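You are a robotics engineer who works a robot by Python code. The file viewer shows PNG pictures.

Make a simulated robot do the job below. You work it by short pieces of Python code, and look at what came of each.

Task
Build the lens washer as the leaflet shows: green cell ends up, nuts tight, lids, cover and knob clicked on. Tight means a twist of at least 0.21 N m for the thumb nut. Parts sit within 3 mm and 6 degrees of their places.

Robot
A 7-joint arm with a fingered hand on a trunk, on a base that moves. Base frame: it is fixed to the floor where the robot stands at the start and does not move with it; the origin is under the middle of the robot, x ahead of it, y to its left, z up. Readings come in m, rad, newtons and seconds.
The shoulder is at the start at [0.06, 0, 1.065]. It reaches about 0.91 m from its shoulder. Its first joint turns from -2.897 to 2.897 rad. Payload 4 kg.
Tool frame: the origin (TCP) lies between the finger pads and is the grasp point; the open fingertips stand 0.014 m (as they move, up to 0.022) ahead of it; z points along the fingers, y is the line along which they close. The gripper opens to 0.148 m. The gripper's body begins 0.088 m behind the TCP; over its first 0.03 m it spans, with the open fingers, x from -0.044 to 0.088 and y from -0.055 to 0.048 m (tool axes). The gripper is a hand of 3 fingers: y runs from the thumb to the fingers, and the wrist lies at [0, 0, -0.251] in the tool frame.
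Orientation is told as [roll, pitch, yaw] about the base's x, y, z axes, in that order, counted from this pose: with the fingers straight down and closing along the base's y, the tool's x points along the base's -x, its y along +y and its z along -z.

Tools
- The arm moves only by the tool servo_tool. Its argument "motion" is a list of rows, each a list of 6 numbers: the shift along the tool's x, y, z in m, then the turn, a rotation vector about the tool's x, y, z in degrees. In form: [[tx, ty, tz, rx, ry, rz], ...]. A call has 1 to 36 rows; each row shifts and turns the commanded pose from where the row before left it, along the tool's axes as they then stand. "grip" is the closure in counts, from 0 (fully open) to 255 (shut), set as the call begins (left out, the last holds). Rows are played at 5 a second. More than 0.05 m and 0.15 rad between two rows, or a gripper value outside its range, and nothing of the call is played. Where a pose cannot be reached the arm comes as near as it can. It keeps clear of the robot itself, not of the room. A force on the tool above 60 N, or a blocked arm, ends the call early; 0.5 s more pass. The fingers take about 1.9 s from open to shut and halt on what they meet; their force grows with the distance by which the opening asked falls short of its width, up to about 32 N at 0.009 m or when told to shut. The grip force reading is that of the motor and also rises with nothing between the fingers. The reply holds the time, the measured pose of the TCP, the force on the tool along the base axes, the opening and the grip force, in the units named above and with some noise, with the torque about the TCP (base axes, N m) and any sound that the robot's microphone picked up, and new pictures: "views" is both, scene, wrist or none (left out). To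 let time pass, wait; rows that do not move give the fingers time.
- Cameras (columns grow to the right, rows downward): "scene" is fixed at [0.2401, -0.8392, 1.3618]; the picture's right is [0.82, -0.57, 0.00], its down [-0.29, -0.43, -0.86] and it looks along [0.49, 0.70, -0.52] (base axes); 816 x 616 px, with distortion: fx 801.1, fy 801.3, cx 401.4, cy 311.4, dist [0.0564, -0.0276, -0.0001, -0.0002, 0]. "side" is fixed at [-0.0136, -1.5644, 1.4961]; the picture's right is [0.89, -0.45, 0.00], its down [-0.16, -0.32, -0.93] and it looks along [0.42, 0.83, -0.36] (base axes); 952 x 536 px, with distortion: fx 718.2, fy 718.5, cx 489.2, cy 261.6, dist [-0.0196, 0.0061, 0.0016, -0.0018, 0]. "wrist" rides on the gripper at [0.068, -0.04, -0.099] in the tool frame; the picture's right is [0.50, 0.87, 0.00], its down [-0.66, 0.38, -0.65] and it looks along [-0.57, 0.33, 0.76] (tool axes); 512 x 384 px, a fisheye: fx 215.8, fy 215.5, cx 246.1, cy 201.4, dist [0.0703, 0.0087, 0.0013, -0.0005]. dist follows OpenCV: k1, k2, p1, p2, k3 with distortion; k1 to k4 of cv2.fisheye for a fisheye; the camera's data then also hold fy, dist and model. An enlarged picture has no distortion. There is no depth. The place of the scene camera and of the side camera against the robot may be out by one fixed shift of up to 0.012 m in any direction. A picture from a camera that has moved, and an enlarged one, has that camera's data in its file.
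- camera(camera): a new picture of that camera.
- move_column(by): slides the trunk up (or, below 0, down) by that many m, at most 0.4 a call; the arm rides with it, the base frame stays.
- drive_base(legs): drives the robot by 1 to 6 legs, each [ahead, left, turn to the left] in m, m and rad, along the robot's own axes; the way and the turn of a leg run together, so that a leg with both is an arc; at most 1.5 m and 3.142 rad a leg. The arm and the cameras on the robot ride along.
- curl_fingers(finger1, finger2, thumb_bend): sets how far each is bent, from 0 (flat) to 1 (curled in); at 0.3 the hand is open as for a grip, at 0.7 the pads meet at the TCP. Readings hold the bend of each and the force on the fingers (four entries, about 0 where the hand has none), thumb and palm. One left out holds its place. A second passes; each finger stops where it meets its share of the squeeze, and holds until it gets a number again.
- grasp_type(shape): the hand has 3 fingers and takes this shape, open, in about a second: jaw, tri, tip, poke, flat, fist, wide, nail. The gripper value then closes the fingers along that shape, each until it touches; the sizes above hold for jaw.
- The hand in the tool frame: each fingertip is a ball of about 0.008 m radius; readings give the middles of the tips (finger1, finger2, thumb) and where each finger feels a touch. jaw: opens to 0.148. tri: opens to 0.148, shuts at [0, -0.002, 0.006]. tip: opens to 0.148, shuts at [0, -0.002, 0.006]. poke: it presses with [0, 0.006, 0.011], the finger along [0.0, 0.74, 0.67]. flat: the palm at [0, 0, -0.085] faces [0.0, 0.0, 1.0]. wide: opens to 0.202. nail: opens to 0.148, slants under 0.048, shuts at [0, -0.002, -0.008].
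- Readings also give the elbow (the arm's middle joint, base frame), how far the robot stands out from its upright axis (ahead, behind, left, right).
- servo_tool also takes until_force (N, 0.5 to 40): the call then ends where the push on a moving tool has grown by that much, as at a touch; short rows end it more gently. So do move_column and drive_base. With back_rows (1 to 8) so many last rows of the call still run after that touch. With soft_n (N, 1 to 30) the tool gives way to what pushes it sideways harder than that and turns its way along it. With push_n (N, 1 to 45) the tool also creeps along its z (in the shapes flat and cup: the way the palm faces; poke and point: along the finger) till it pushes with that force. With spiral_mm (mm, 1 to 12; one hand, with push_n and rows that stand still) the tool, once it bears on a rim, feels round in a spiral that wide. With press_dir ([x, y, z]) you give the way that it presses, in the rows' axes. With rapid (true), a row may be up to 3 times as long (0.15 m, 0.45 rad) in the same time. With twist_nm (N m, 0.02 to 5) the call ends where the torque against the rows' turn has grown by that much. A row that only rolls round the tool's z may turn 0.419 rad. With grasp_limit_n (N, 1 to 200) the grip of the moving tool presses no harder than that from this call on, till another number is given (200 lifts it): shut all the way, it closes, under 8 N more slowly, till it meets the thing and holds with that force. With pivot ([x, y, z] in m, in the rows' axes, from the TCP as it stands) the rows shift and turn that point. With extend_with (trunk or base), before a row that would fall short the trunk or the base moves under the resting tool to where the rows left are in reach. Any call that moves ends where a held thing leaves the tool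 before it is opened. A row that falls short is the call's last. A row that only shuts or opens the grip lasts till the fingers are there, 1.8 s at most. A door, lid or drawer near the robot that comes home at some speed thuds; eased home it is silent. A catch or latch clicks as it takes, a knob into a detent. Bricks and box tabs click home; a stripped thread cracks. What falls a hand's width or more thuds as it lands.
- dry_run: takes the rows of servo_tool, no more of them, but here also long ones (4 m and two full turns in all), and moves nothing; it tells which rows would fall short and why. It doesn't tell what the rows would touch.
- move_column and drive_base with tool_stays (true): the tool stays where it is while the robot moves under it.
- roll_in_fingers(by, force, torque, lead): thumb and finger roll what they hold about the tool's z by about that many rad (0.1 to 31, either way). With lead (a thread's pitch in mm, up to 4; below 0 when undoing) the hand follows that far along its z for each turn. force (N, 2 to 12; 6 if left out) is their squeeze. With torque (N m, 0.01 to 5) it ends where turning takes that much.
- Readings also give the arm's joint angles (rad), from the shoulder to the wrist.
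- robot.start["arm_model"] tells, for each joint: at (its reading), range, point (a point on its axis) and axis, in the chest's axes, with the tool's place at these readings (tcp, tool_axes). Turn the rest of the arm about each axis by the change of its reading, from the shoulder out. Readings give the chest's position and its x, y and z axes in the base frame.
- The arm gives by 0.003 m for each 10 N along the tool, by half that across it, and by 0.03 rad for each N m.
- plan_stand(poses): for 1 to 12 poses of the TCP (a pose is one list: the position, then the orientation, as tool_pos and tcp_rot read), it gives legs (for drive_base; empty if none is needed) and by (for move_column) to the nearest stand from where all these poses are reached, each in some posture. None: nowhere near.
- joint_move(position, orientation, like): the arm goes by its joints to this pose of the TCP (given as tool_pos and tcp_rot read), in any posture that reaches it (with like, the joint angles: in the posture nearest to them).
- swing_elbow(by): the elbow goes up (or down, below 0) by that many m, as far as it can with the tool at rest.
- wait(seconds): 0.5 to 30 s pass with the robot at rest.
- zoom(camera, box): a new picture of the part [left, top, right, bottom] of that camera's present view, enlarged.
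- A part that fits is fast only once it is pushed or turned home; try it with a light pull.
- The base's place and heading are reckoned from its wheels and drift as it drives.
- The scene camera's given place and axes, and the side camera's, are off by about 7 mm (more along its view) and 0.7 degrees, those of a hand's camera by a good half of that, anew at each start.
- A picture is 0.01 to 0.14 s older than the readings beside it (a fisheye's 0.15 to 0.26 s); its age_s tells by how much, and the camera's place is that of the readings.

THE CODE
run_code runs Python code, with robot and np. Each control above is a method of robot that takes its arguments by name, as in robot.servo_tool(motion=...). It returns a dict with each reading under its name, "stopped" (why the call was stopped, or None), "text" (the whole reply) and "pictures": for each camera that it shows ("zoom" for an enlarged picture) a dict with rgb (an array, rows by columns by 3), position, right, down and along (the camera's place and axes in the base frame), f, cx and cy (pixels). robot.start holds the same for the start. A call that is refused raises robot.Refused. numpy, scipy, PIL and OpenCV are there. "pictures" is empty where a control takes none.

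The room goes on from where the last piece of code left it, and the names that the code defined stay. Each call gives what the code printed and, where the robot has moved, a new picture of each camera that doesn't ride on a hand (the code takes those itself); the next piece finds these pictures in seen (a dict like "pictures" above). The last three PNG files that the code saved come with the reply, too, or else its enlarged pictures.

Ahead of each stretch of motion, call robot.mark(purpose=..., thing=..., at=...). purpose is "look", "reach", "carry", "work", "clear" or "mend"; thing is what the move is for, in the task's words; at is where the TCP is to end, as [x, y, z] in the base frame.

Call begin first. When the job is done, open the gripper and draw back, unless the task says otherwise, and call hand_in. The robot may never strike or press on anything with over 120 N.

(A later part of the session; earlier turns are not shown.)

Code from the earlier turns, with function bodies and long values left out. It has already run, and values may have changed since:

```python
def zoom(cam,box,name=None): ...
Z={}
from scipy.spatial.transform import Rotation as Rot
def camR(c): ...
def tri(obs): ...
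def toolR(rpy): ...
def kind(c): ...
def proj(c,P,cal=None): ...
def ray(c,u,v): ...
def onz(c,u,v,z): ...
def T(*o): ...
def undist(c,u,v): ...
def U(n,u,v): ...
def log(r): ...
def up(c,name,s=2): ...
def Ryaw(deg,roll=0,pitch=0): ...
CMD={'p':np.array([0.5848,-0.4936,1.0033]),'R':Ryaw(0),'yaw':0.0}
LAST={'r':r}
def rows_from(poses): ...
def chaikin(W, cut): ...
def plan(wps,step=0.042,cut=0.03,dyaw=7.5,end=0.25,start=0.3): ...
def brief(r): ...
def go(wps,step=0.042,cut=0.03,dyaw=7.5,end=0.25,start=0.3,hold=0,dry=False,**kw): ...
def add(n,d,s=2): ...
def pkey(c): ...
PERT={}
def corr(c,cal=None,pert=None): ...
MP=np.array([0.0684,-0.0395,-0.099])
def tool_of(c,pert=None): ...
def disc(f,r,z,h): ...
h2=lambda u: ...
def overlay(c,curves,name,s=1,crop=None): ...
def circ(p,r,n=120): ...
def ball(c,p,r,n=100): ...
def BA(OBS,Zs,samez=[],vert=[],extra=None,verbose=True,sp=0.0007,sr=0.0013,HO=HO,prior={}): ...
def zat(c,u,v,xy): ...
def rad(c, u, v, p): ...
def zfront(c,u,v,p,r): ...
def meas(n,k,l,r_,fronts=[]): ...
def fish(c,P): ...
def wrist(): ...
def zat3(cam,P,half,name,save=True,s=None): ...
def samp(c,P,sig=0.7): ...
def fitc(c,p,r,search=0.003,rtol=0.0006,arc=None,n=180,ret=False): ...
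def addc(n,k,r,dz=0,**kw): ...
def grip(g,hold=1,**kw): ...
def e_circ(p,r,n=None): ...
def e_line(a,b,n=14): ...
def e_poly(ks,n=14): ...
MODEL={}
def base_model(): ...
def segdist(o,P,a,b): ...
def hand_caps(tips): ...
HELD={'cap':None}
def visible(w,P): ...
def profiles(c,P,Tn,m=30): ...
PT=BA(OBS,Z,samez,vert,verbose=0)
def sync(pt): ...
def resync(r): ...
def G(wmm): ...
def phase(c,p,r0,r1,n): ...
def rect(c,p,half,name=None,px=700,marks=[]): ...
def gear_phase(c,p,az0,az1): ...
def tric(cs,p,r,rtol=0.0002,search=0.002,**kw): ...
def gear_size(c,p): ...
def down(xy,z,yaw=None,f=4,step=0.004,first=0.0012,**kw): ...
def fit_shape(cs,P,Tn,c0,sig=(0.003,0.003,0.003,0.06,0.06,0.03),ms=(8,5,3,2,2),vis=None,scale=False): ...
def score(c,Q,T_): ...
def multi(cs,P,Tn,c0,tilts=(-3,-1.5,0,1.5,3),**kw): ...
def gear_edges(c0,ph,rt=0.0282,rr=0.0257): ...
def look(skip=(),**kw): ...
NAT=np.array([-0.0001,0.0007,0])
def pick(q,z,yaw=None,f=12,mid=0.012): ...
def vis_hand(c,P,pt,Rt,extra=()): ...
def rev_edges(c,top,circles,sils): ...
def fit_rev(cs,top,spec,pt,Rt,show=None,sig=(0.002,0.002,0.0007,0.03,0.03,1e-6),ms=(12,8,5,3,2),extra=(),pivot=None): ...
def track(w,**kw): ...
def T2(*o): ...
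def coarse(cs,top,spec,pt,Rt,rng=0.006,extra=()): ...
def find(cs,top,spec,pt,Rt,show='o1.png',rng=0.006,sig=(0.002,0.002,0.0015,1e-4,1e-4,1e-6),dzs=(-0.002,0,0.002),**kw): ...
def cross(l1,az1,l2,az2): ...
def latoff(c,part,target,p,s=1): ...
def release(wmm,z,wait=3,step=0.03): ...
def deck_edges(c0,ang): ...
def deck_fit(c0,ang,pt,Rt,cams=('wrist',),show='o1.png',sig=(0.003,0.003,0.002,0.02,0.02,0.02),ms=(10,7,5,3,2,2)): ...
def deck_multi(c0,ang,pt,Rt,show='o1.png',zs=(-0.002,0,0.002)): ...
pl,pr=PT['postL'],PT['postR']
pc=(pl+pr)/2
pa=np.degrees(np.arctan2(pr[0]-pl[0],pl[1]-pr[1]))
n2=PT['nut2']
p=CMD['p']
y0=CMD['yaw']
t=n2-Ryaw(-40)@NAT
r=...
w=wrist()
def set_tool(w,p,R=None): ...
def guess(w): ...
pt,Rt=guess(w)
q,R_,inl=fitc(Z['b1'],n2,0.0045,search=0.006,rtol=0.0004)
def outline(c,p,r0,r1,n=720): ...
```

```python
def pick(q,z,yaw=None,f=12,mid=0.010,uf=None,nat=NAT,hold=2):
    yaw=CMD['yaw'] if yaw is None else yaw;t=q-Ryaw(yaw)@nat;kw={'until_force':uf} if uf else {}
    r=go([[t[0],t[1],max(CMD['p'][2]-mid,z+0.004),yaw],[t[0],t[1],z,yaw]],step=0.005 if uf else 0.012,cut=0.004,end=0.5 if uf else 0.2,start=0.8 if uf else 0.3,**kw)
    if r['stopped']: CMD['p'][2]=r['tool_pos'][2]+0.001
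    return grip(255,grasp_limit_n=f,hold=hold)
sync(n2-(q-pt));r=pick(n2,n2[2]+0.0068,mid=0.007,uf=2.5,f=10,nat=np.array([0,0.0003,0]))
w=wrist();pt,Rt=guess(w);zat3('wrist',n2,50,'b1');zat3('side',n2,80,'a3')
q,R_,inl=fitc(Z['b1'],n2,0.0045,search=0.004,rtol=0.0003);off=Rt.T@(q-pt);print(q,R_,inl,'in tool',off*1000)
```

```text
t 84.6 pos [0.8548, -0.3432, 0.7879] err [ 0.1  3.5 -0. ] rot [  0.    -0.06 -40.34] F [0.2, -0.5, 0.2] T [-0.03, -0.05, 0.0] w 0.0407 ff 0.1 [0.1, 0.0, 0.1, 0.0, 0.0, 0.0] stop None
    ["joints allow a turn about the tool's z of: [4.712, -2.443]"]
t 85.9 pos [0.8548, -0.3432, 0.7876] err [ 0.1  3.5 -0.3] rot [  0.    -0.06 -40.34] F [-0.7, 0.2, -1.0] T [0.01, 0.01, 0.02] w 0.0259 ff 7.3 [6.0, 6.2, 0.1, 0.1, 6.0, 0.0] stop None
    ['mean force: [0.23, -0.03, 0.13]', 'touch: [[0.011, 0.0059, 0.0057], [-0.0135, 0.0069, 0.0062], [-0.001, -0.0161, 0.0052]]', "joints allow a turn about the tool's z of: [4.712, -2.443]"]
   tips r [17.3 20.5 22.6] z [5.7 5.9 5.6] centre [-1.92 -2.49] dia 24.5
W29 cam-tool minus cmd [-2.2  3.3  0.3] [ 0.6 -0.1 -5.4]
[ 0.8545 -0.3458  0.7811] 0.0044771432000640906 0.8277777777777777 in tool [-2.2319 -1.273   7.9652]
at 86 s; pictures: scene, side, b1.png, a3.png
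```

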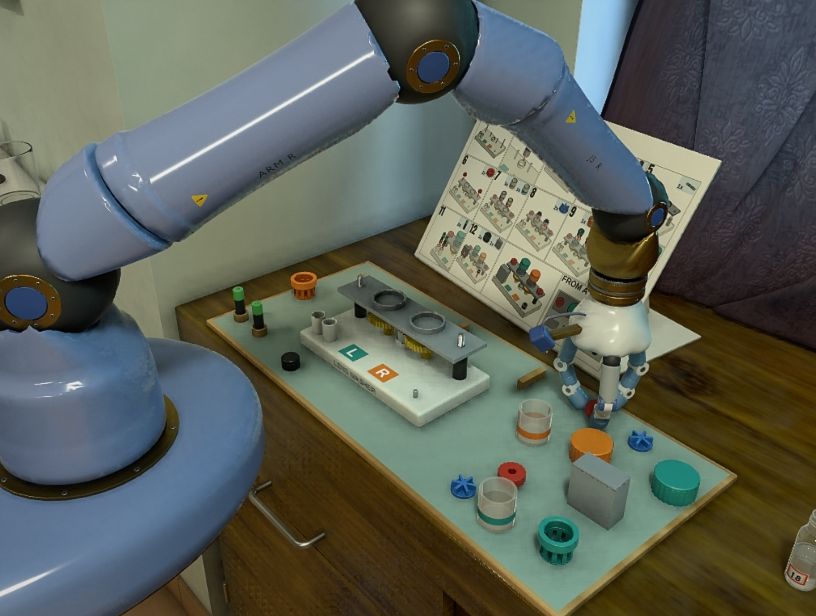

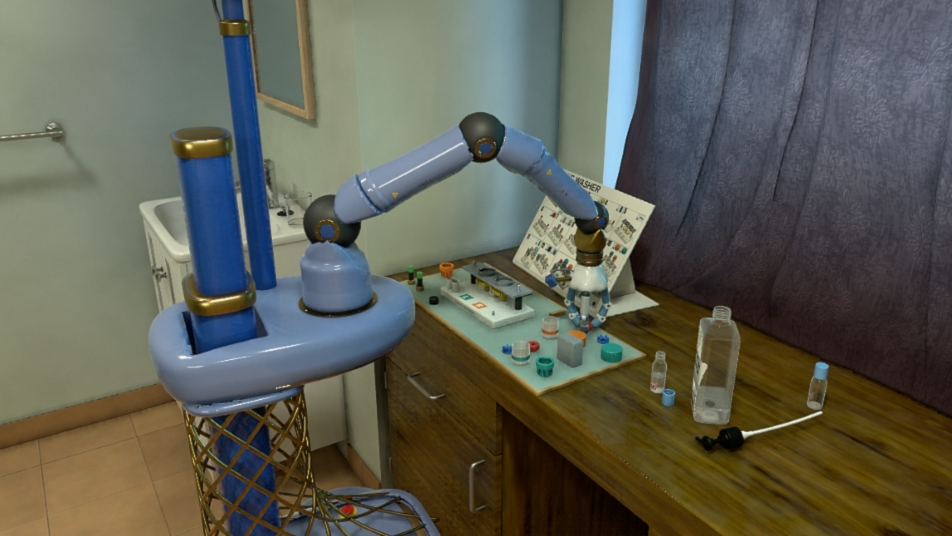

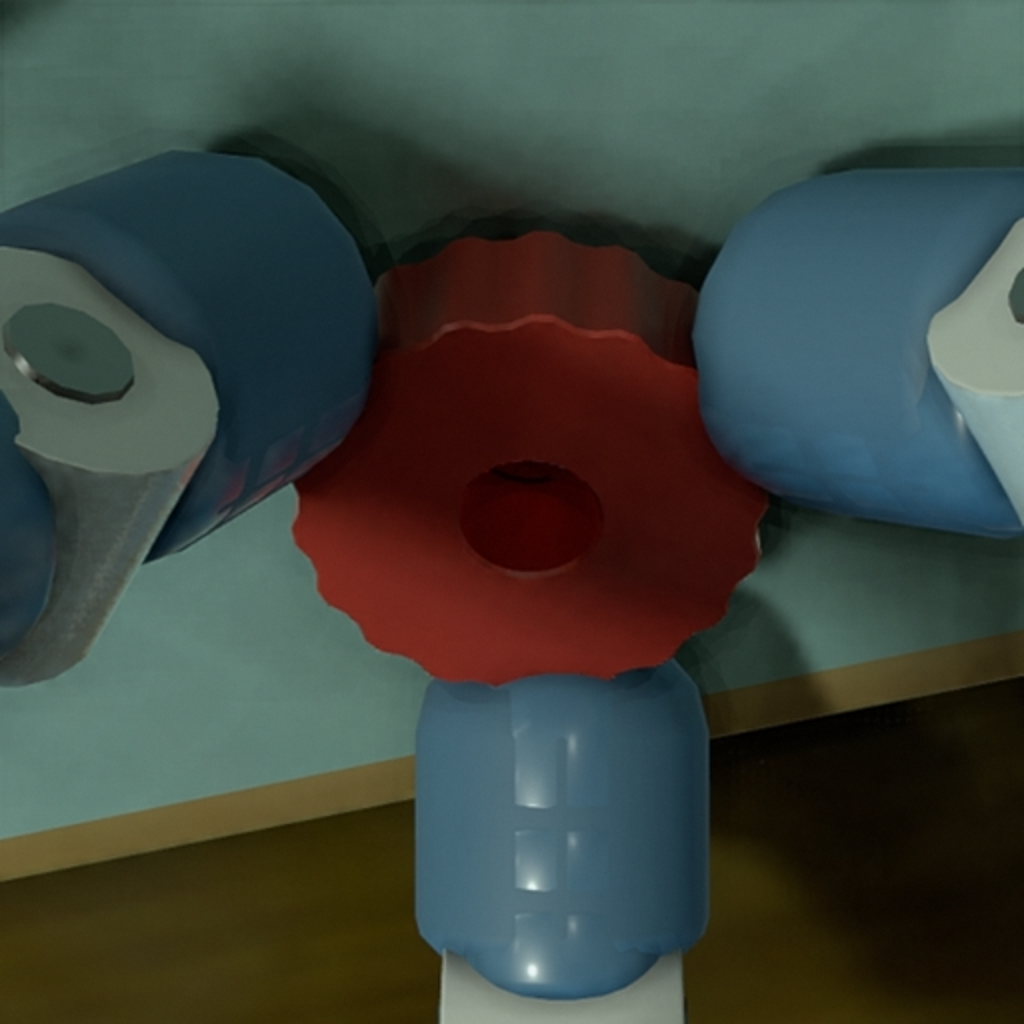

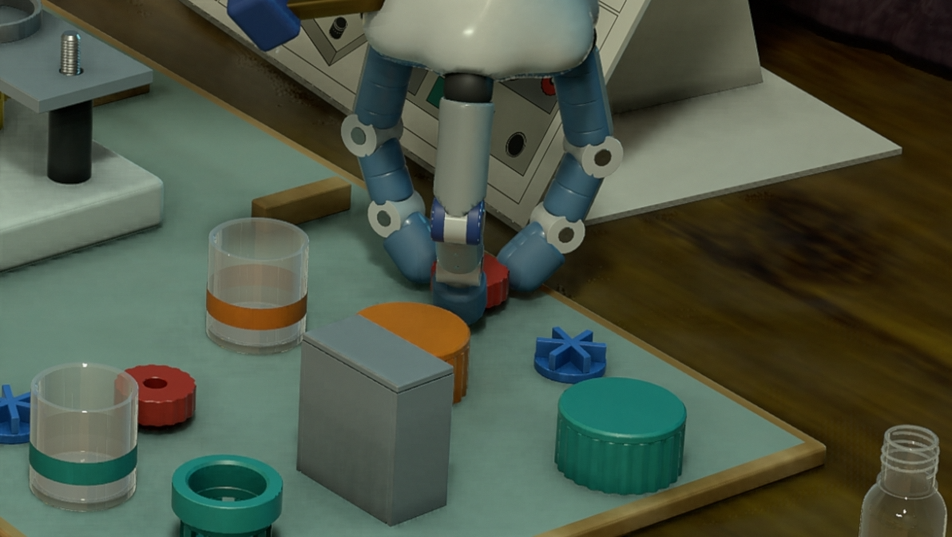

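```python
def deck_scene(z0=0.834,show=None):
    cs=[zat3('scene',pc+[0,0,-0.015]+s*np.array([0.118,-0.993,0]),68,'e%d'%i,save=False) for i,s in enumerate([-0.06,0.06])]
    c0=np.r_[pc[:2],z0];P,Tn=deck_edges(c0,pa);pt_=np.array(LAST['r']['tool_pos']);Rt_=toolR(LAST['r']['tcp_rot']);vis=[vis_hand(c,P,pt_,Rt_) for c in cs]
    c_,Rg,Q=fit_shape(cs,P,Tn,c0,sig=(0.001,0.001,0.0004,0.001,0.01,0.005),ms=(6,4,3,2,2),vis=vis)
    if show: overlay(cs[1],[(Q,(255,0,0))],show)
    return c_,pa+np.degrees(Rot.from_matrix(Rg).as_rotvec()[2])
DK,DA=deck_scene();print(DK,DA)
def deck_model():
    v=np.array([np.cos(np.radians(DA)),np.sin(np.radians(DA)),0]);u=np.array([v[1],-v[0],0])
    for s,n in[(-1,'L'),(1,'R')]:
        PT['rg'+n]=DK+s*0.0371*u+[0,0,0.0075];MODEL['rg'+n]=e_circ(PT['rg'+n],0.0226)
        MODEL['end'+n]=e_line(DK+s*0.1125*u-0.0281*v,DK+s*0.1125*u+0.0281*v,16)
        for b,m in[(-1,'f'),(1,'b')]: MODEL['e'+m+n]=e_line(DK+s*0.05*u+b*0.0281*v,DK+s*0.1125*u+b*0.0281*v,16)
for k in['gR','gL']: MODEL.pop(k,None)
deck_model()
_plan=plan
def plan(wps,step=0.042,cut=0.03,dyaw=7.5,end=0.25,start=0.3):
    Q=_plan(wps,step,cut,dyaw,end,start);k=SETTLE[0]
    if k and len(wps)>1:   # the last millimetres straight down and slow, so that the arm settles
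        w=[list(x) for x in wps];w[-1][2]+=0.0095;Q=_plan(w,step,cut,dyaw,0.25,start)
        Q=np.vstack([Q]+[Q[-1]-[0,0,d,0] for d in(0.004,0.007,0.0088,0.0095)])
    return Q
SETTLE=[0]
def hover(wps,**kw):
    SETTLE[0]=1
    try: return go(wps,**kw)
    finally: SETTLE[0]=0
CMD['p']=CMD['p']+np.array([-0.0006,0.0032,0.0008])
tgt=pr-Ryaw(30)@(off*[1,1,0])
robot.mark(purpose='carry',thing='thumb nut',at=[float(tgt[0]),float(tgt[1]),0.870])
p=CMD['p'];zh=0.8501+0.003+0.0143+0.0072
r=hover([[p[0],p[1],0.84,-36],[tgt[0]+0.02,tgt[1]-0.025,0.905,20],[tgt[0],tgt[1],0.905,30],[tgt[0],tgt[1],zh,30]],step=0.035,cut=0.025,dyaw=8.3)
HELD['cap']=(np.array([0,0,0.008]),np.array([0,0,0.016]),0.017)
pt,Rt=look(['postR'],show='tr.png')
zat3('wrist',pt-[0,0,0.02],50,'b1');zat3('scene',pr+[0,0,0.005],68,'a2')
```

```text
shape: shift [0.56 0.14 0.08] rot deg [-0.02  0.56 -0.13] scale -0.0000 inl 0.65
[ 0.738  -0.1186  0.8341] 6.646130414206808
t 89.4 pos [0.7457, -0.2141, 0.8744] err [-0.5  0.1 -0.2] rot [ 0.06  0.06 29.85] F [0.1, -0.5, -0.3] T [0.0, -0.02, 0.01] w 0.0268 ff 7.3 [5.8, 6.0, 0.1, 0.0, 6.3, 0.1] stop None
    ['touch: [[0.0113, 0.0058, 0.0065], [-0.0125, 0.0072, 0.006], [0.0002, -0.0162, 0.0054]]', "joints allow a turn about the tool's z of: [5.934, -1.745]"]
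W30 cam-tool minus cmd [-0.8  0.2 -1.4] [ 0.8  2.1 -1.1]
track ['R 50/51', 'pin 5/16', 'rgL 21/34', 'rgR 23/29', 'endR 0/11', 'efR 0/7'] 
   tool [ 0.7454 -0.2151  0.8744] minus cmd [-0.8  -0.86 -0.18] rot [0.2 0.2 0.8] pert [-0.1 -1.1  1.2 -0.2 -0.6 -0.4]
at 89 s; pictures: scene, side, tr.png, b1.png, a2.png
```

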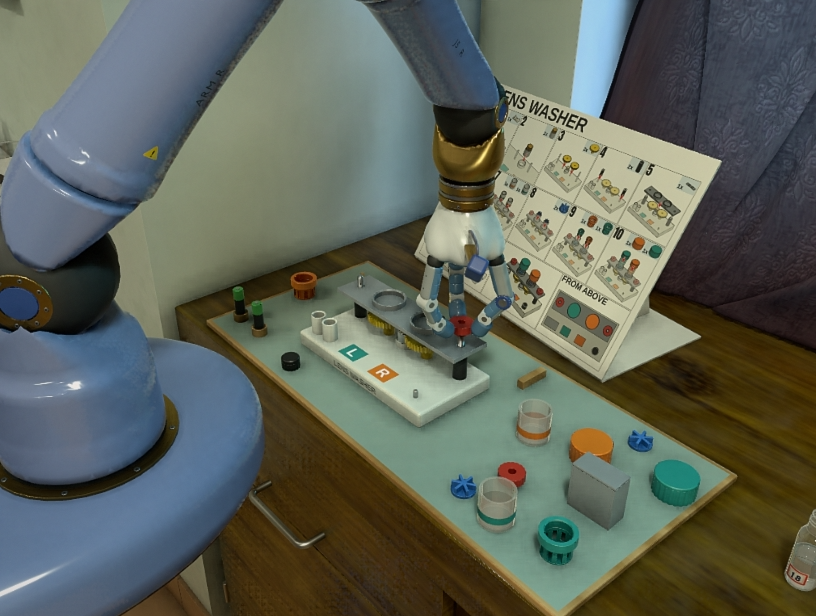

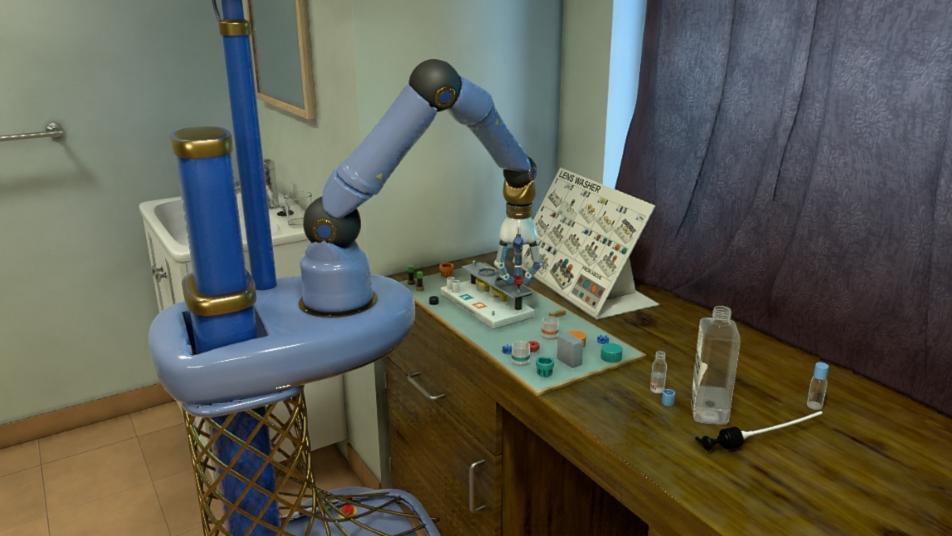

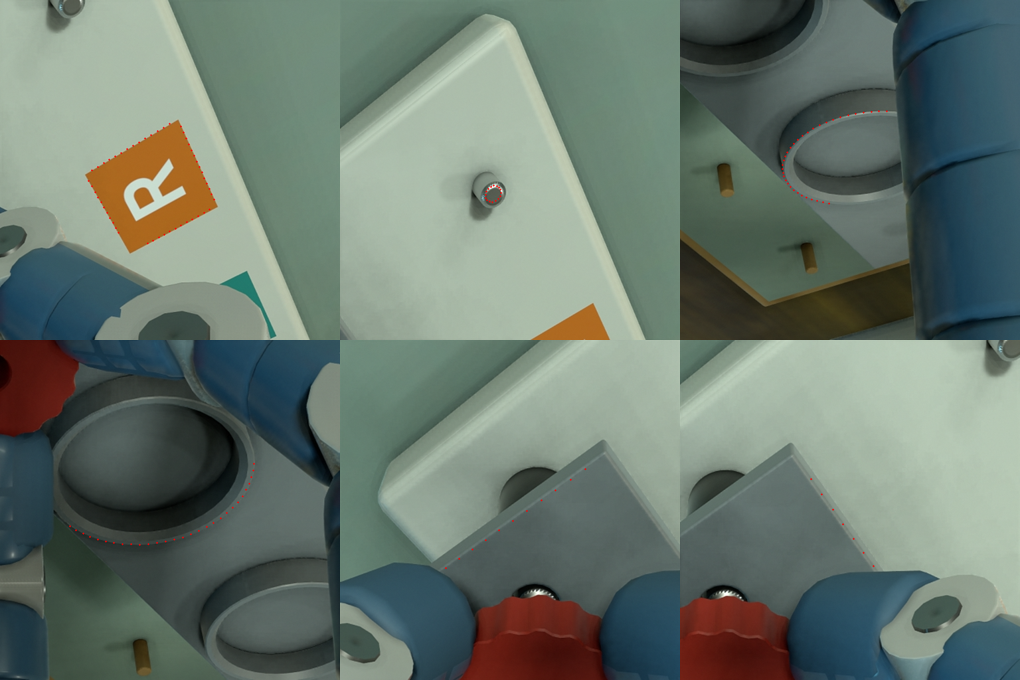

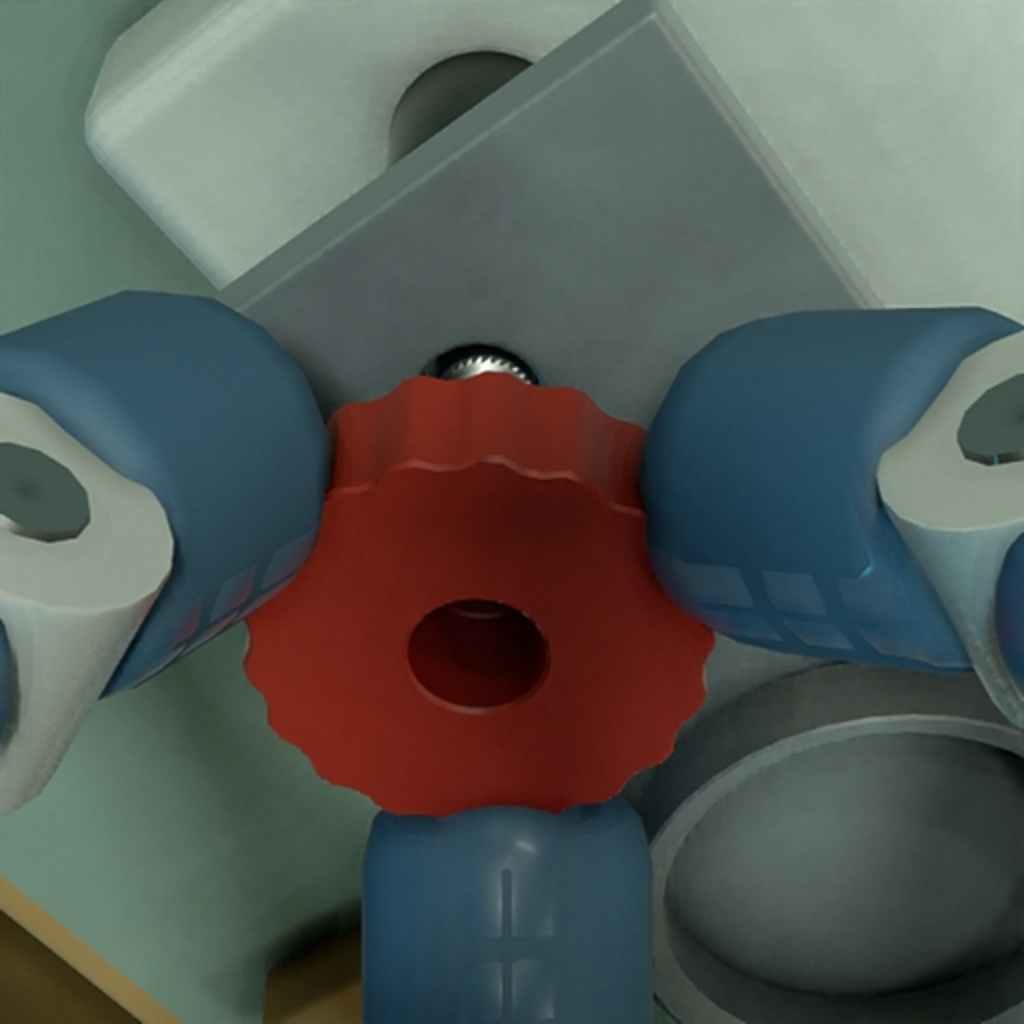

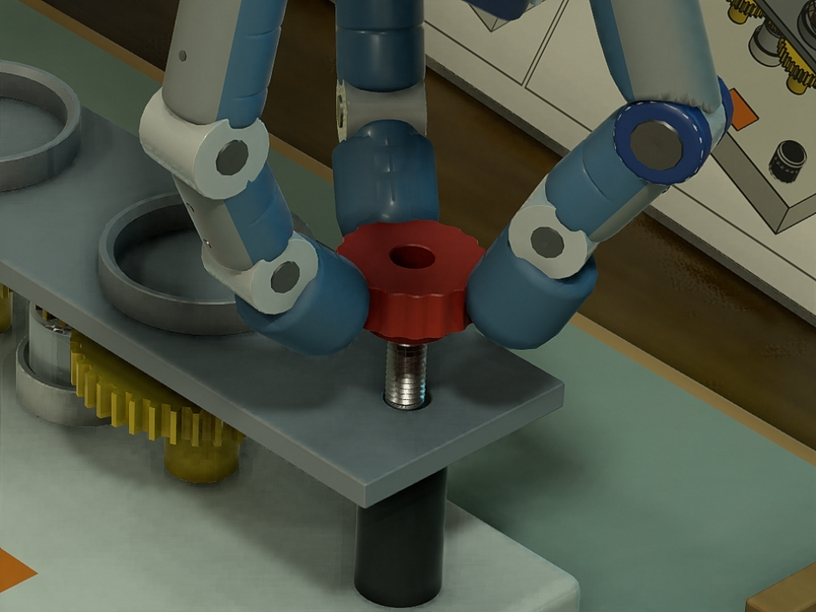

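```python
def nut_edges(c,top,ph):
    o,_=corr(c);azc=np.arctan2(*(o-top)[[1,0]]);a=np.linspace(0,2*np.pi,180,endpoint=False)
    f=lambda a,dz:top+np.c_[(0.0147+0.00036*np.cos(18*(a-ph)))*np.cos(a),(0.0147+0.00036*np.cos(18*(a-ph)))*np.sin(a),0*a+dz]
    tn=lambda a:(f(a+1e-4,0)-f(a,0))/np.linalg.norm(f(a+1e-4,0)-f(a,0),axis=1)[:,None]
    nr=a[np.cos(a-azc)>0.35];Ph,Th=e_circ(top,0.00445,30)
    return np.vstack([f(a,0),f(nr,-0.0098),Ph]),np.vstack([tn(a),tn(nr),Th])
def nut_fit(cs,top,pt,Rt,sig=(0.002,0.002,0.0015,0.03,0.03,0.05),show='o1.png',search=0.004):
    q,R_,inl=fitc(cs[0],top,0.00445,search=search,rtol=0);best=None
    for ph in np.radians(np.arange(0,20,2.5)):
        P,Tn=nut_edges(cs[0],q,ph);ok=vis_hand(cs[0],P,pt,Rt);s=score(cs[0],P[ok],Tn[ok])
        if best is None or s>best[0]: best=(s,ph)
    Ps,Ts=[],[]
    for c in cs:
        P,Tn=nut_edges(c,q,best[1]);ok=vis_hand(c,P,pt,Rt);Ps.append(P[ok]);Ts.append(Tn[ok])
    idx=np.concatenate([np.full(len(P),i) for i,P in enumerate(Ps)]);vis=[idx==i for i in range(len(cs))]
    c_,Rg,Q=fit_shape(cs,np.vstack(Ps),np.vstack(Ts),q,sig=sig,ms=(5,4,3,2,2),vis=vis)
    if show: overlay(cs[0],[(Q[vis[0]],(0,255,0))],show,2 if kind(cs[0])=='wrist' else 1)
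    return c_,Rg,np.degrees(best[1]+Rot.from_matrix(Rg).as_rotvec()[2])%20
c_,Rg,ph=nut_fit([Z['b1']],pt+Rt@off,pt,Rt);off=Rt.T@(c_-pt);print('wrist top',(c_-pr)*1000,'bottom',(c_+Rg@[0,0,-0.014]-pr)*1000,'in tool',off*1000)
c2,Rg2,ph2=nut_fit([Z['a2']],c_,pt,Rt,sig=(0.002,0.002,1e-5,0.03,0.03,0.05),show=None);print('scene top',(c2-pr)*1000)
qq,R_,inl=fitc(Z['b1'],np.r_[pr[:2],0.8347],0.0038,search=0.0015,rtol=0,arc=(195,285));print('post in wrist',(qq-pr)*1000,inl)
```

```text
shape: shift [-0.36 -0.53  1.05] rot deg [-0.75  1.88  0.74] scale 0.0000 inl 0.93
wrist top [-1.0521 -1.267  17.3486] bottom [-1.5094 -1.4524  3.3573] in tool [-1.8165 -1.5023  6.9165]
   shape: shift [ 0.13  0.09 -0.  ] rot deg [-1.19  1.2   1.97] scale -0.0000 inl 0.97
scene top [-0.4605 -0.8314 17.3486]
post in wrist [ -0.5177  -0.2148 -15.4499] 0.8666666666666667
at 89 s; pictures: o1.png
```

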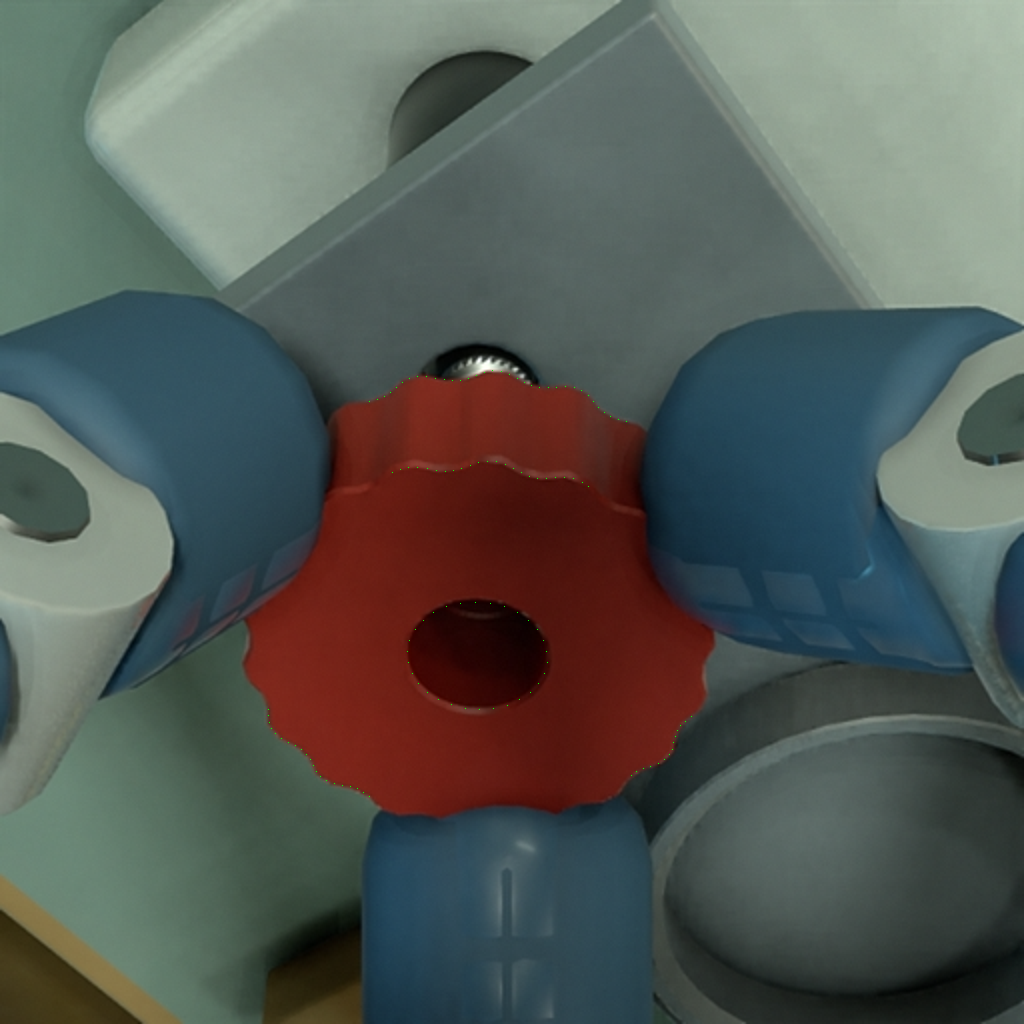

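```python
def play(poses,hold=0,**kw):
    rows=rows_from(poses)+[[0.]*6]*hold;r=robot.servo_tool(motion=rows,**kw)
    n=len(poses)
    CMD.update(p=np.array(poses[-1][0]).copy(),R=poses[-1][1]);CMD['yaw']=yaw_near(CMD['R'],CMD['yaw']+sum(-x[5] for x in rows))
    r['cmd']=CMD['p'].copy();log(r);LAST['r']=r;brief(r);return r
def yaw_near(R,y0):
    y=np.degrees(np.arctan2(R[1,1],R[0,1]))-90;return y+360*round((y0-y)/360)
def seat(off,d_xy,tilt,depth,f=3,step=0.0025):
    top=CMD['p']+CMD['R']@off;Rn=Rot.from_rotvec(np.radians([tilt[0],tilt[1],0])).as_matrix()@CMD['R']
    Rh=Rot.from_rotvec(np.radians([tilt[0]/2,tilt[1]/2,0])).as_matrix()@CMD['R']
    poses=[(top+[d_xy[0]/2,d_xy[1]/2,-0.0005]-Rh@off,Rh)]+[(top+[d_xy[0],d_xy[1],-z]-Rn@off,Rn) for z in np.arange(0.0012,depth+1e-9,step)]
    return play(poses,until_force=f)
z0=CMD['p'][2];zr0=LAST['r']['tool_pos'][2]
r=seat(off,[0.00055,0.001],[1.0,-1.5],0.0137)
print('went down',(zr0-r['tool_pos'][2])*1000)
zat3('scene',pr+[0,0,0.005],68,'a2')
```

```text
t 91.8 pos [0.747, -0.2136, 0.8598] err [ 0.4 -0.3 -1. ] rot [ 0.17 -1.83 29.85] F [2.4, 0.4, -2.1] T [-0.04, 0.01, -0.03] w 0.0259 ff 8.1 [5.7, 6.9, 0.1, 0.0, 7.7, 0.0] stop stopped in row 7: the force on the tool changed by as much as was asked; the commanded pose now lies on the row's line, as far along as the tool got
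    ['touch: [[0.0112, 0.0062, 0.0064], [-0.0126, 0.0073, 0.0059], [0.0, -0.0167, 0.0055]]', "joints allow a turn about the tool's z of: [5.934, -1.745]", "stopped in row 7: the force on the tool changed by as much as was asked; the commanded pose now lies on the row's line, as far along as the tool got"]
went down 14.599999999999946
at 92 s; pictures: scene, side, a2.png
```

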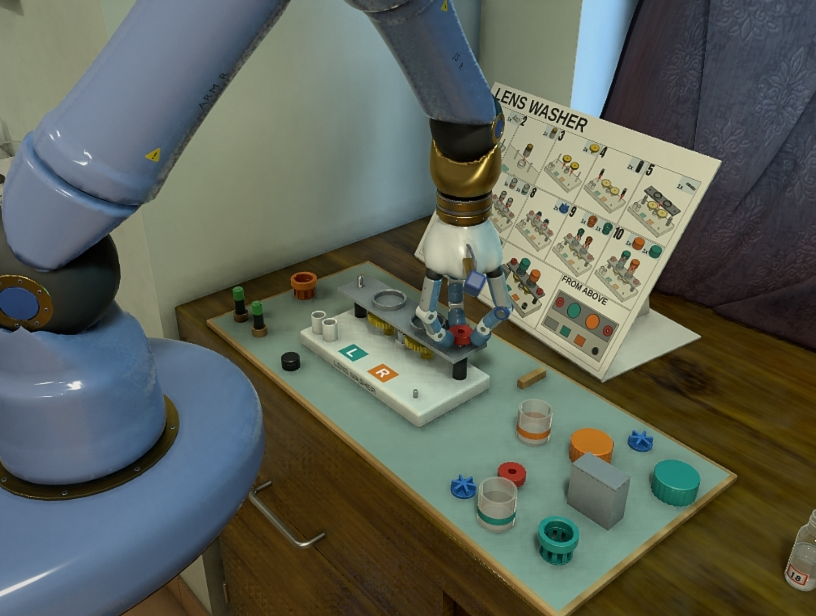

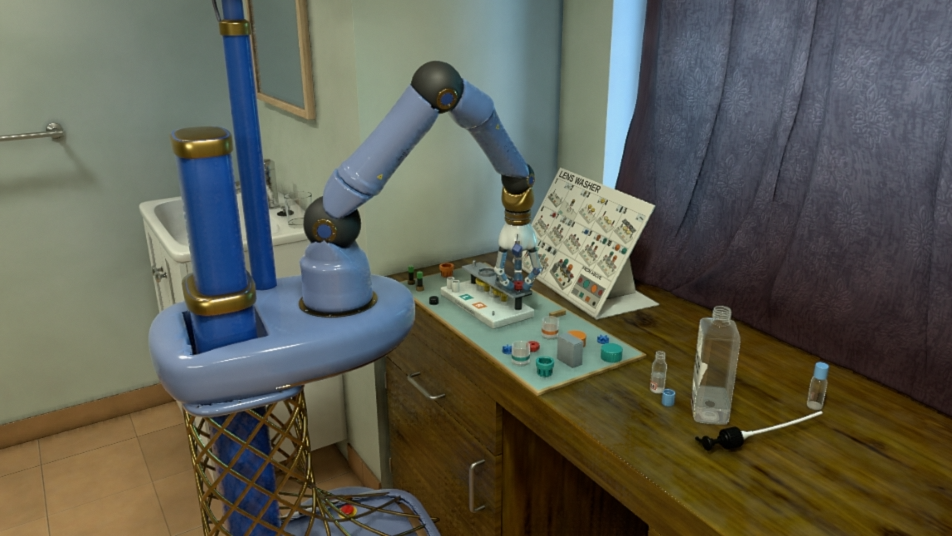

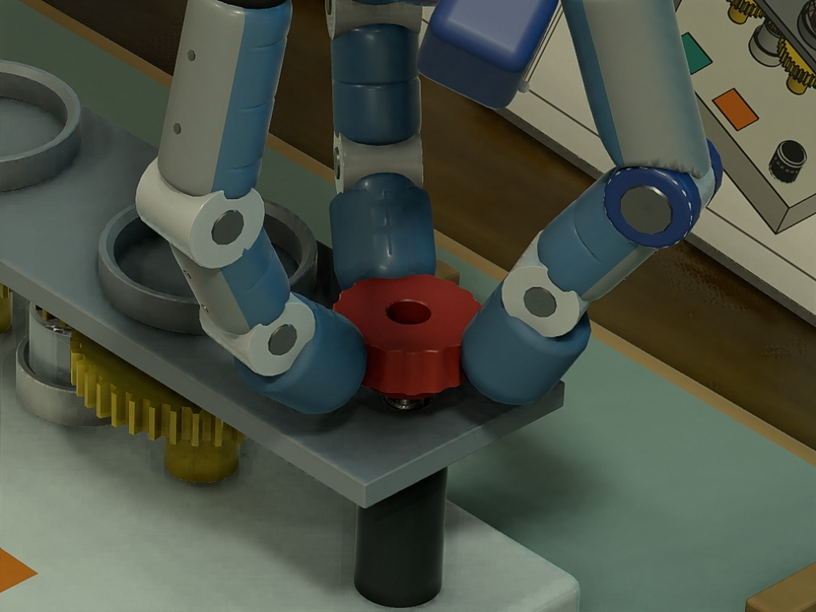

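```python
def nut_z(p,z0,name='a2'):
    c=zat3('scene',np.r_[p[:2],0.855],68,name);best=None
    for dz in np.arange(-0.005,0.0031,0.002):
        q,R_,inl=fitc(c,np.r_[p[:2],z0+dz],0.00445,search=0.002,rtol=0);u,v=proj(c,q);z=zat(c,u,v,p);s=score(c,*e_circ(q,0.00445,40))
        if best is None or s>best[0]: best=(s,z,rad(c,u,v,p),inl)
    print('   nut top z %.4f lateral %.2f inl %.2f'%(best[1],best[2]*1000,best[3]));return best[1]
zt0=nut_z(pr,0.8547)
robot.mark(purpose='work',thing='thumb nut',at=[float(pr[0]),float(pr[1]),0.856])
CMD['p'][2]=0.8603
top=CMD['p']+CMD['R']@off+[0.0007,0.0001,-0.0005];R1=CMD['R'].copy()
angs=np.cumsum([3,6]+[8.4]*26+[6,3]);print(angs[-1])
poses=[]
for a in angs:
    Rn=Rot.from_euler('z',-a,degrees=True).as_matrix()@R1;poses.append((top-[0,0,0.0016*a/360]-Rn@off,Rn))
r=play(poses,twist_nm=0.15)
zt1=nut_z(pr,zt0-0.001);print('pitch',(zt0-zt1)*1000*360/angs[-1])
```

```text
nut top z 0.8539 lateral 0.11 inl 0.55
236.4000000000001
t 98.0 pos [0.7499, -0.2163, 0.8604] err [-1.1 -0.6  1.7] rot [  0.    -1.95 153.44] F [-3.4, 0.5, -2.7] T [-0.05, 0.01, 0.01] w 0.0276 ff 9.6 [7.4, 10.1, 0.1, 0.1, 8.3, 0.0] stop None
    ['touch: [[0.0103, 0.0053, 0.0058], [-0.0145, 0.0071, 0.0065], [0.0004, -0.0156, 0.0051]]', "joints allow a turn about the tool's z of: [1.92, -5.934]"]
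   nut top z 0.8531 lateral 0.10 inl 0.61
pitch 1.2819615619156108
at 98 s; pictures: scene, side, a2.png
```

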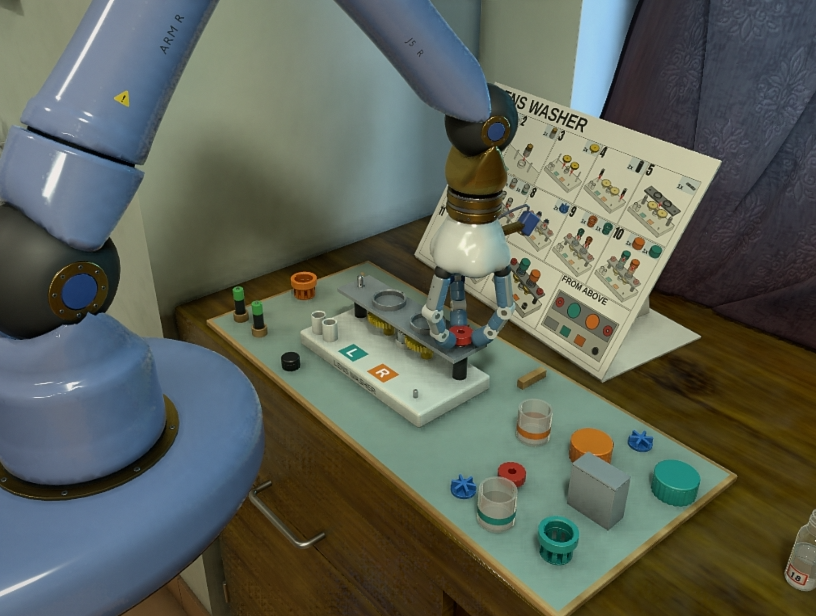

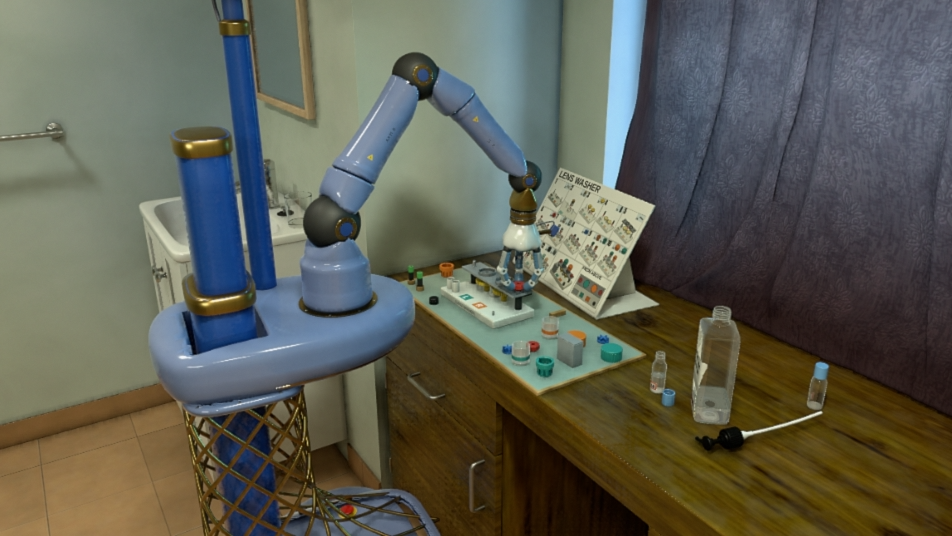

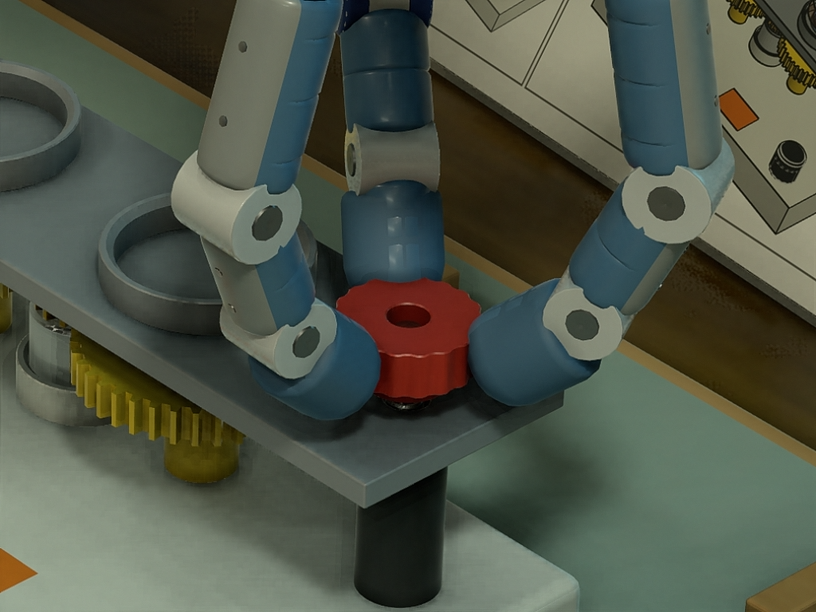

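```python
PITCH=0.0013
def sweep(total,vmax=23.5):
    n=1
    while True:
        i=np.arange(n);v=np.minimum(vmax,np.minimum(9+8*i,6+8*i[::-1]))
        if v.sum()>=abs(total): return np.cumsum(v)/v.sum()*total
        n+=1
def unwind(xy,z,yaw1,w=37):
    y0=CMD['yaw'];p=np.array([xy[0],xy[1],z]);poses=[(CMD['p'].copy(),CMD['R'])]
    if np.linalg.norm(p-CMD['p'])>2e-4 or abs(CMD['R'][2,2]+1)>1e-6: y0+=6;poses.append((p,Ryaw(y0)))
    poses+=[(p,Ryaw(y0+a)) for a in sweep(yaw1-y0)]
    return play(poses,grip=G(w))
def stroke(total,f=9,tw=0.14,vmax=23.5):
    y0=CMD['yaw'];p=CMD['p'].copy()
    r=robot.servo_tool(motion=[[0.]*6],grip=255,grasp_limit_n=f);log(r);LAST['r']=r
    A=sweep(total,vmax);poses=[(p-[0,0,PITCH*a/360],Ryaw(y0-a)) for a in A]
    try: rows=rows_from(poses);r=robot.servo_tool(motion=rows,twist_nm=tw)
    except robot.Refused as e:
        print('refused',e);poses=[(p,Ryaw(y0-a)) for a in A];r=robot.servo_tool(motion=rows_from(poses),twist_nm=tw)
    CMD.update(p=poses[-1][0].copy(),R=poses[-1][1],yaw=y0-total)
    if r['stopped']:
        y=np.degrees(r['tcp_rot'][2]);y+=360*round((y0-total/2-y)/360);CMD.update(yaw=y,R=Ryaw(y));CMD['p']=p-[0,0,PITCH*(y0-y)/360]
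    log(r);LAST['r']=r;brief(r);return r
CMD['p'][2]+=0.002;print(CMD)
axR_=[0.7492,-0.2137]
r=unwind(axR_,0.8619,92)
print(r['joint angles'])
r=stroke(325)
print(r['joint angles'],r['fingertips'])
zt2=nut_z(pr,zt1-0.001)
```

```text
{'p': array([ 0.751 , -0.2157,  0.8607]), 'R': array([[ 0.8953, -0.4446, -0.029 ],
       [-0.4444, -0.8957,  0.0121],
       [-0.0314,  0.002 , -0.9995]]), 'yaw': np.float64(-206.3981785976897)}
t 103.0 pos [0.7504, -0.2151, 0.8622] err [ 1.2 -1.4  0.3] rot [-0.17 -0.06 92.02] F [0.3, -0.8, -1.0] T [0.02, -0.02, 0.01] w 0.0366 ff 0.1 [0.1, 0.1, 0.1, 0.0, 0.0, 0.0] stop None
    ["joints allow a turn about the tool's z of: [6.283, -0.698]"]
[0.691, 0.7, 0.887, 1.962, -0.735, 0.838, -2.573]
t 107.9 pos [0.7491, -0.2157, 0.8595] err [-0.1 -2.  -1.2] rot [ -0.06  -0.23 126.62] F [0.0, -2.3, 0.0] T [-0.01, 0.02, 0.01] w 0.027 ff 6.3 [5.8, 6.1, 0.0, 0.1, 5.3, 0.1] stop None
    ['touch: [[0.0121, 0.0063, 0.0061], [-0.0133, 0.0067, 0.006], [0.0001, -0.0147, 0.0046]]', "joints allow a turn about the tool's z of: [1.396, -6.283]"]
[-0.379, 0.559, -0.471, 1.962, 0.386, 0.71, 2.175] [[0.0163, 0.011, 0.0054], [-0.0171, 0.0094, 0.0054], [0.0, -0.0215, 0.005]]
   nut top z 0.8519 lateral 0.10 inl 0.67
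at 108 s; pictures: scene, side, a2.png
```

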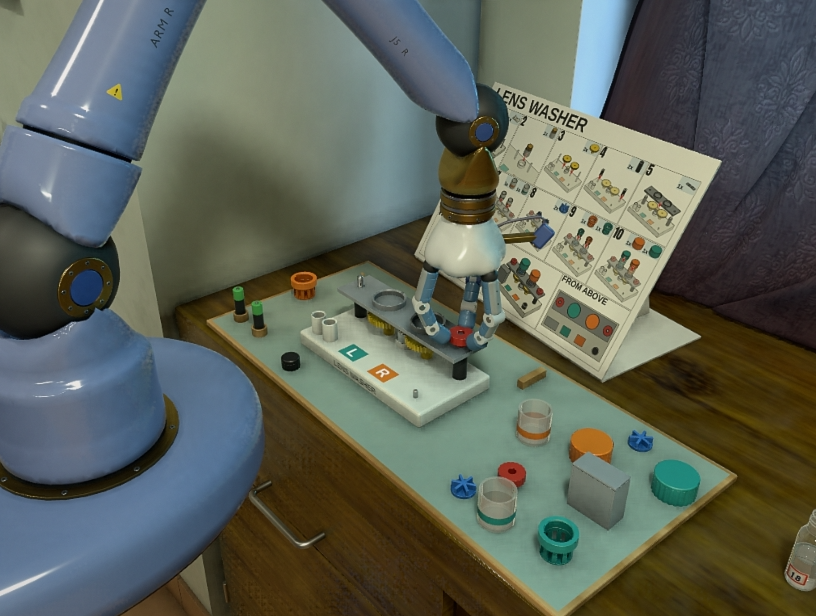

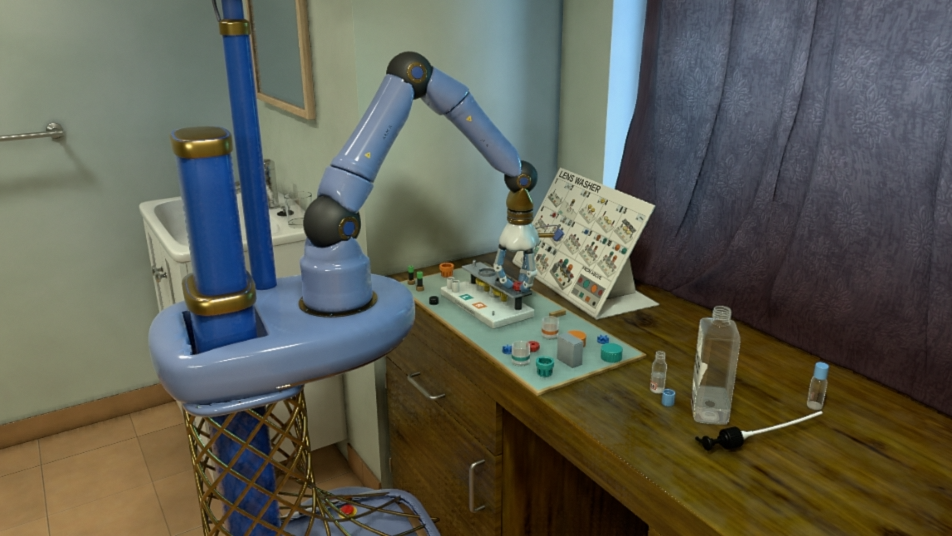

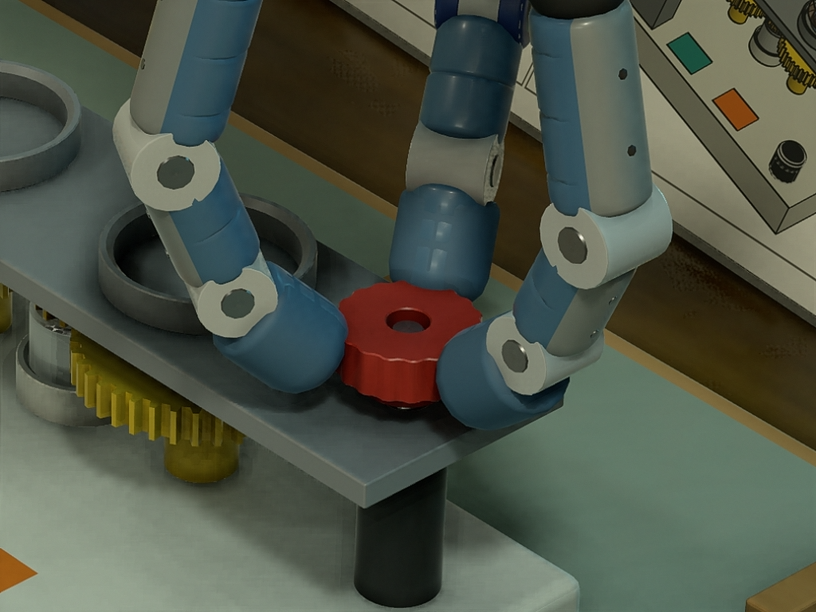

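```python
zt=zt2
for i in range(2):
    r=unwind([0.7490,-0.2130],zt+0.0092,92)
    r=stroke(325)
    zt=nut_z(pr,zt-0.001)
    if r['stopped']: break
```

```text
t 112.8 pos [0.7471, -0.2134, 0.8615] err [-1.9 -0.4  0.4] rot [-0.06 -0.17 92.3 ] F [0.0, 0.2, 0.7] T [0.01, 0.01, -0.01] w 0.0359 ff 0.1 [0.1, 0.0, 0.1, 0.0, 0.0, 0.0] stop None
    ["joints allow a turn about the tool's z of: [6.283, -0.698]"]
t 117.7 pos [0.7486, -0.2129, 0.8586] err [-0.4  0.1 -1.3] rot [ -0.11  -0.06 126.74] F [-1.0, -0.2, 0.4] T [-0.01, 0.0, 0.05] w 0.0245 ff 9.3 [8.1, 9.0, 0.1, 0.1, 9.5, 0.0] stop None
    ['touch: [[0.0131, 0.0075, 0.005], [-0.0124, 0.0071, 0.0067], [0.0006, -0.0151, 0.0059]]', "joints allow a turn about the tool's z of: [1.396, -6.283]"]
   nut top z 0.8508 lateral 0.14 inl 0.69
t 122.5 pos [0.7485, -0.2123, 0.8589] err [-0.5  0.7 -1.1] rot [-0.06  0.06 91.79] F [1.2, 0.1, 0.7] T [0.01, 0.01, 0.02] w 0.0354 ff 0.1 [0.1, 0.0, 0.0, 0.0, 0.0, 0.1] stop None
    ["joints allow a turn about the tool's z of: [6.283, -0.698]"]
t 127.0 pos [0.7491, -0.213, 0.8584] err [ 0.1  0.  -0.4] rot [ -0.17  -0.06 126.8 ] F [-0.9, -1.1, 0.5] T [-0.01, 0.03, 0.05] w 0.0249 ff 9.3 [8.3, 8.2, 0.0, 0.0, 8.7, 0.0] stop None
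    ['touch: [[0.0132, 0.0083, 0.0064], [-0.0126, 0.0076, 0.0063], [0.0011, -0.0138, 0.0052]]', "joints allow a turn about the tool's z of: [1.396, -6.283]"]
   nut top z 0.8497 lateral 0.20 inl 0.85
at 127 s; pictures: scene, side, a2.png
```

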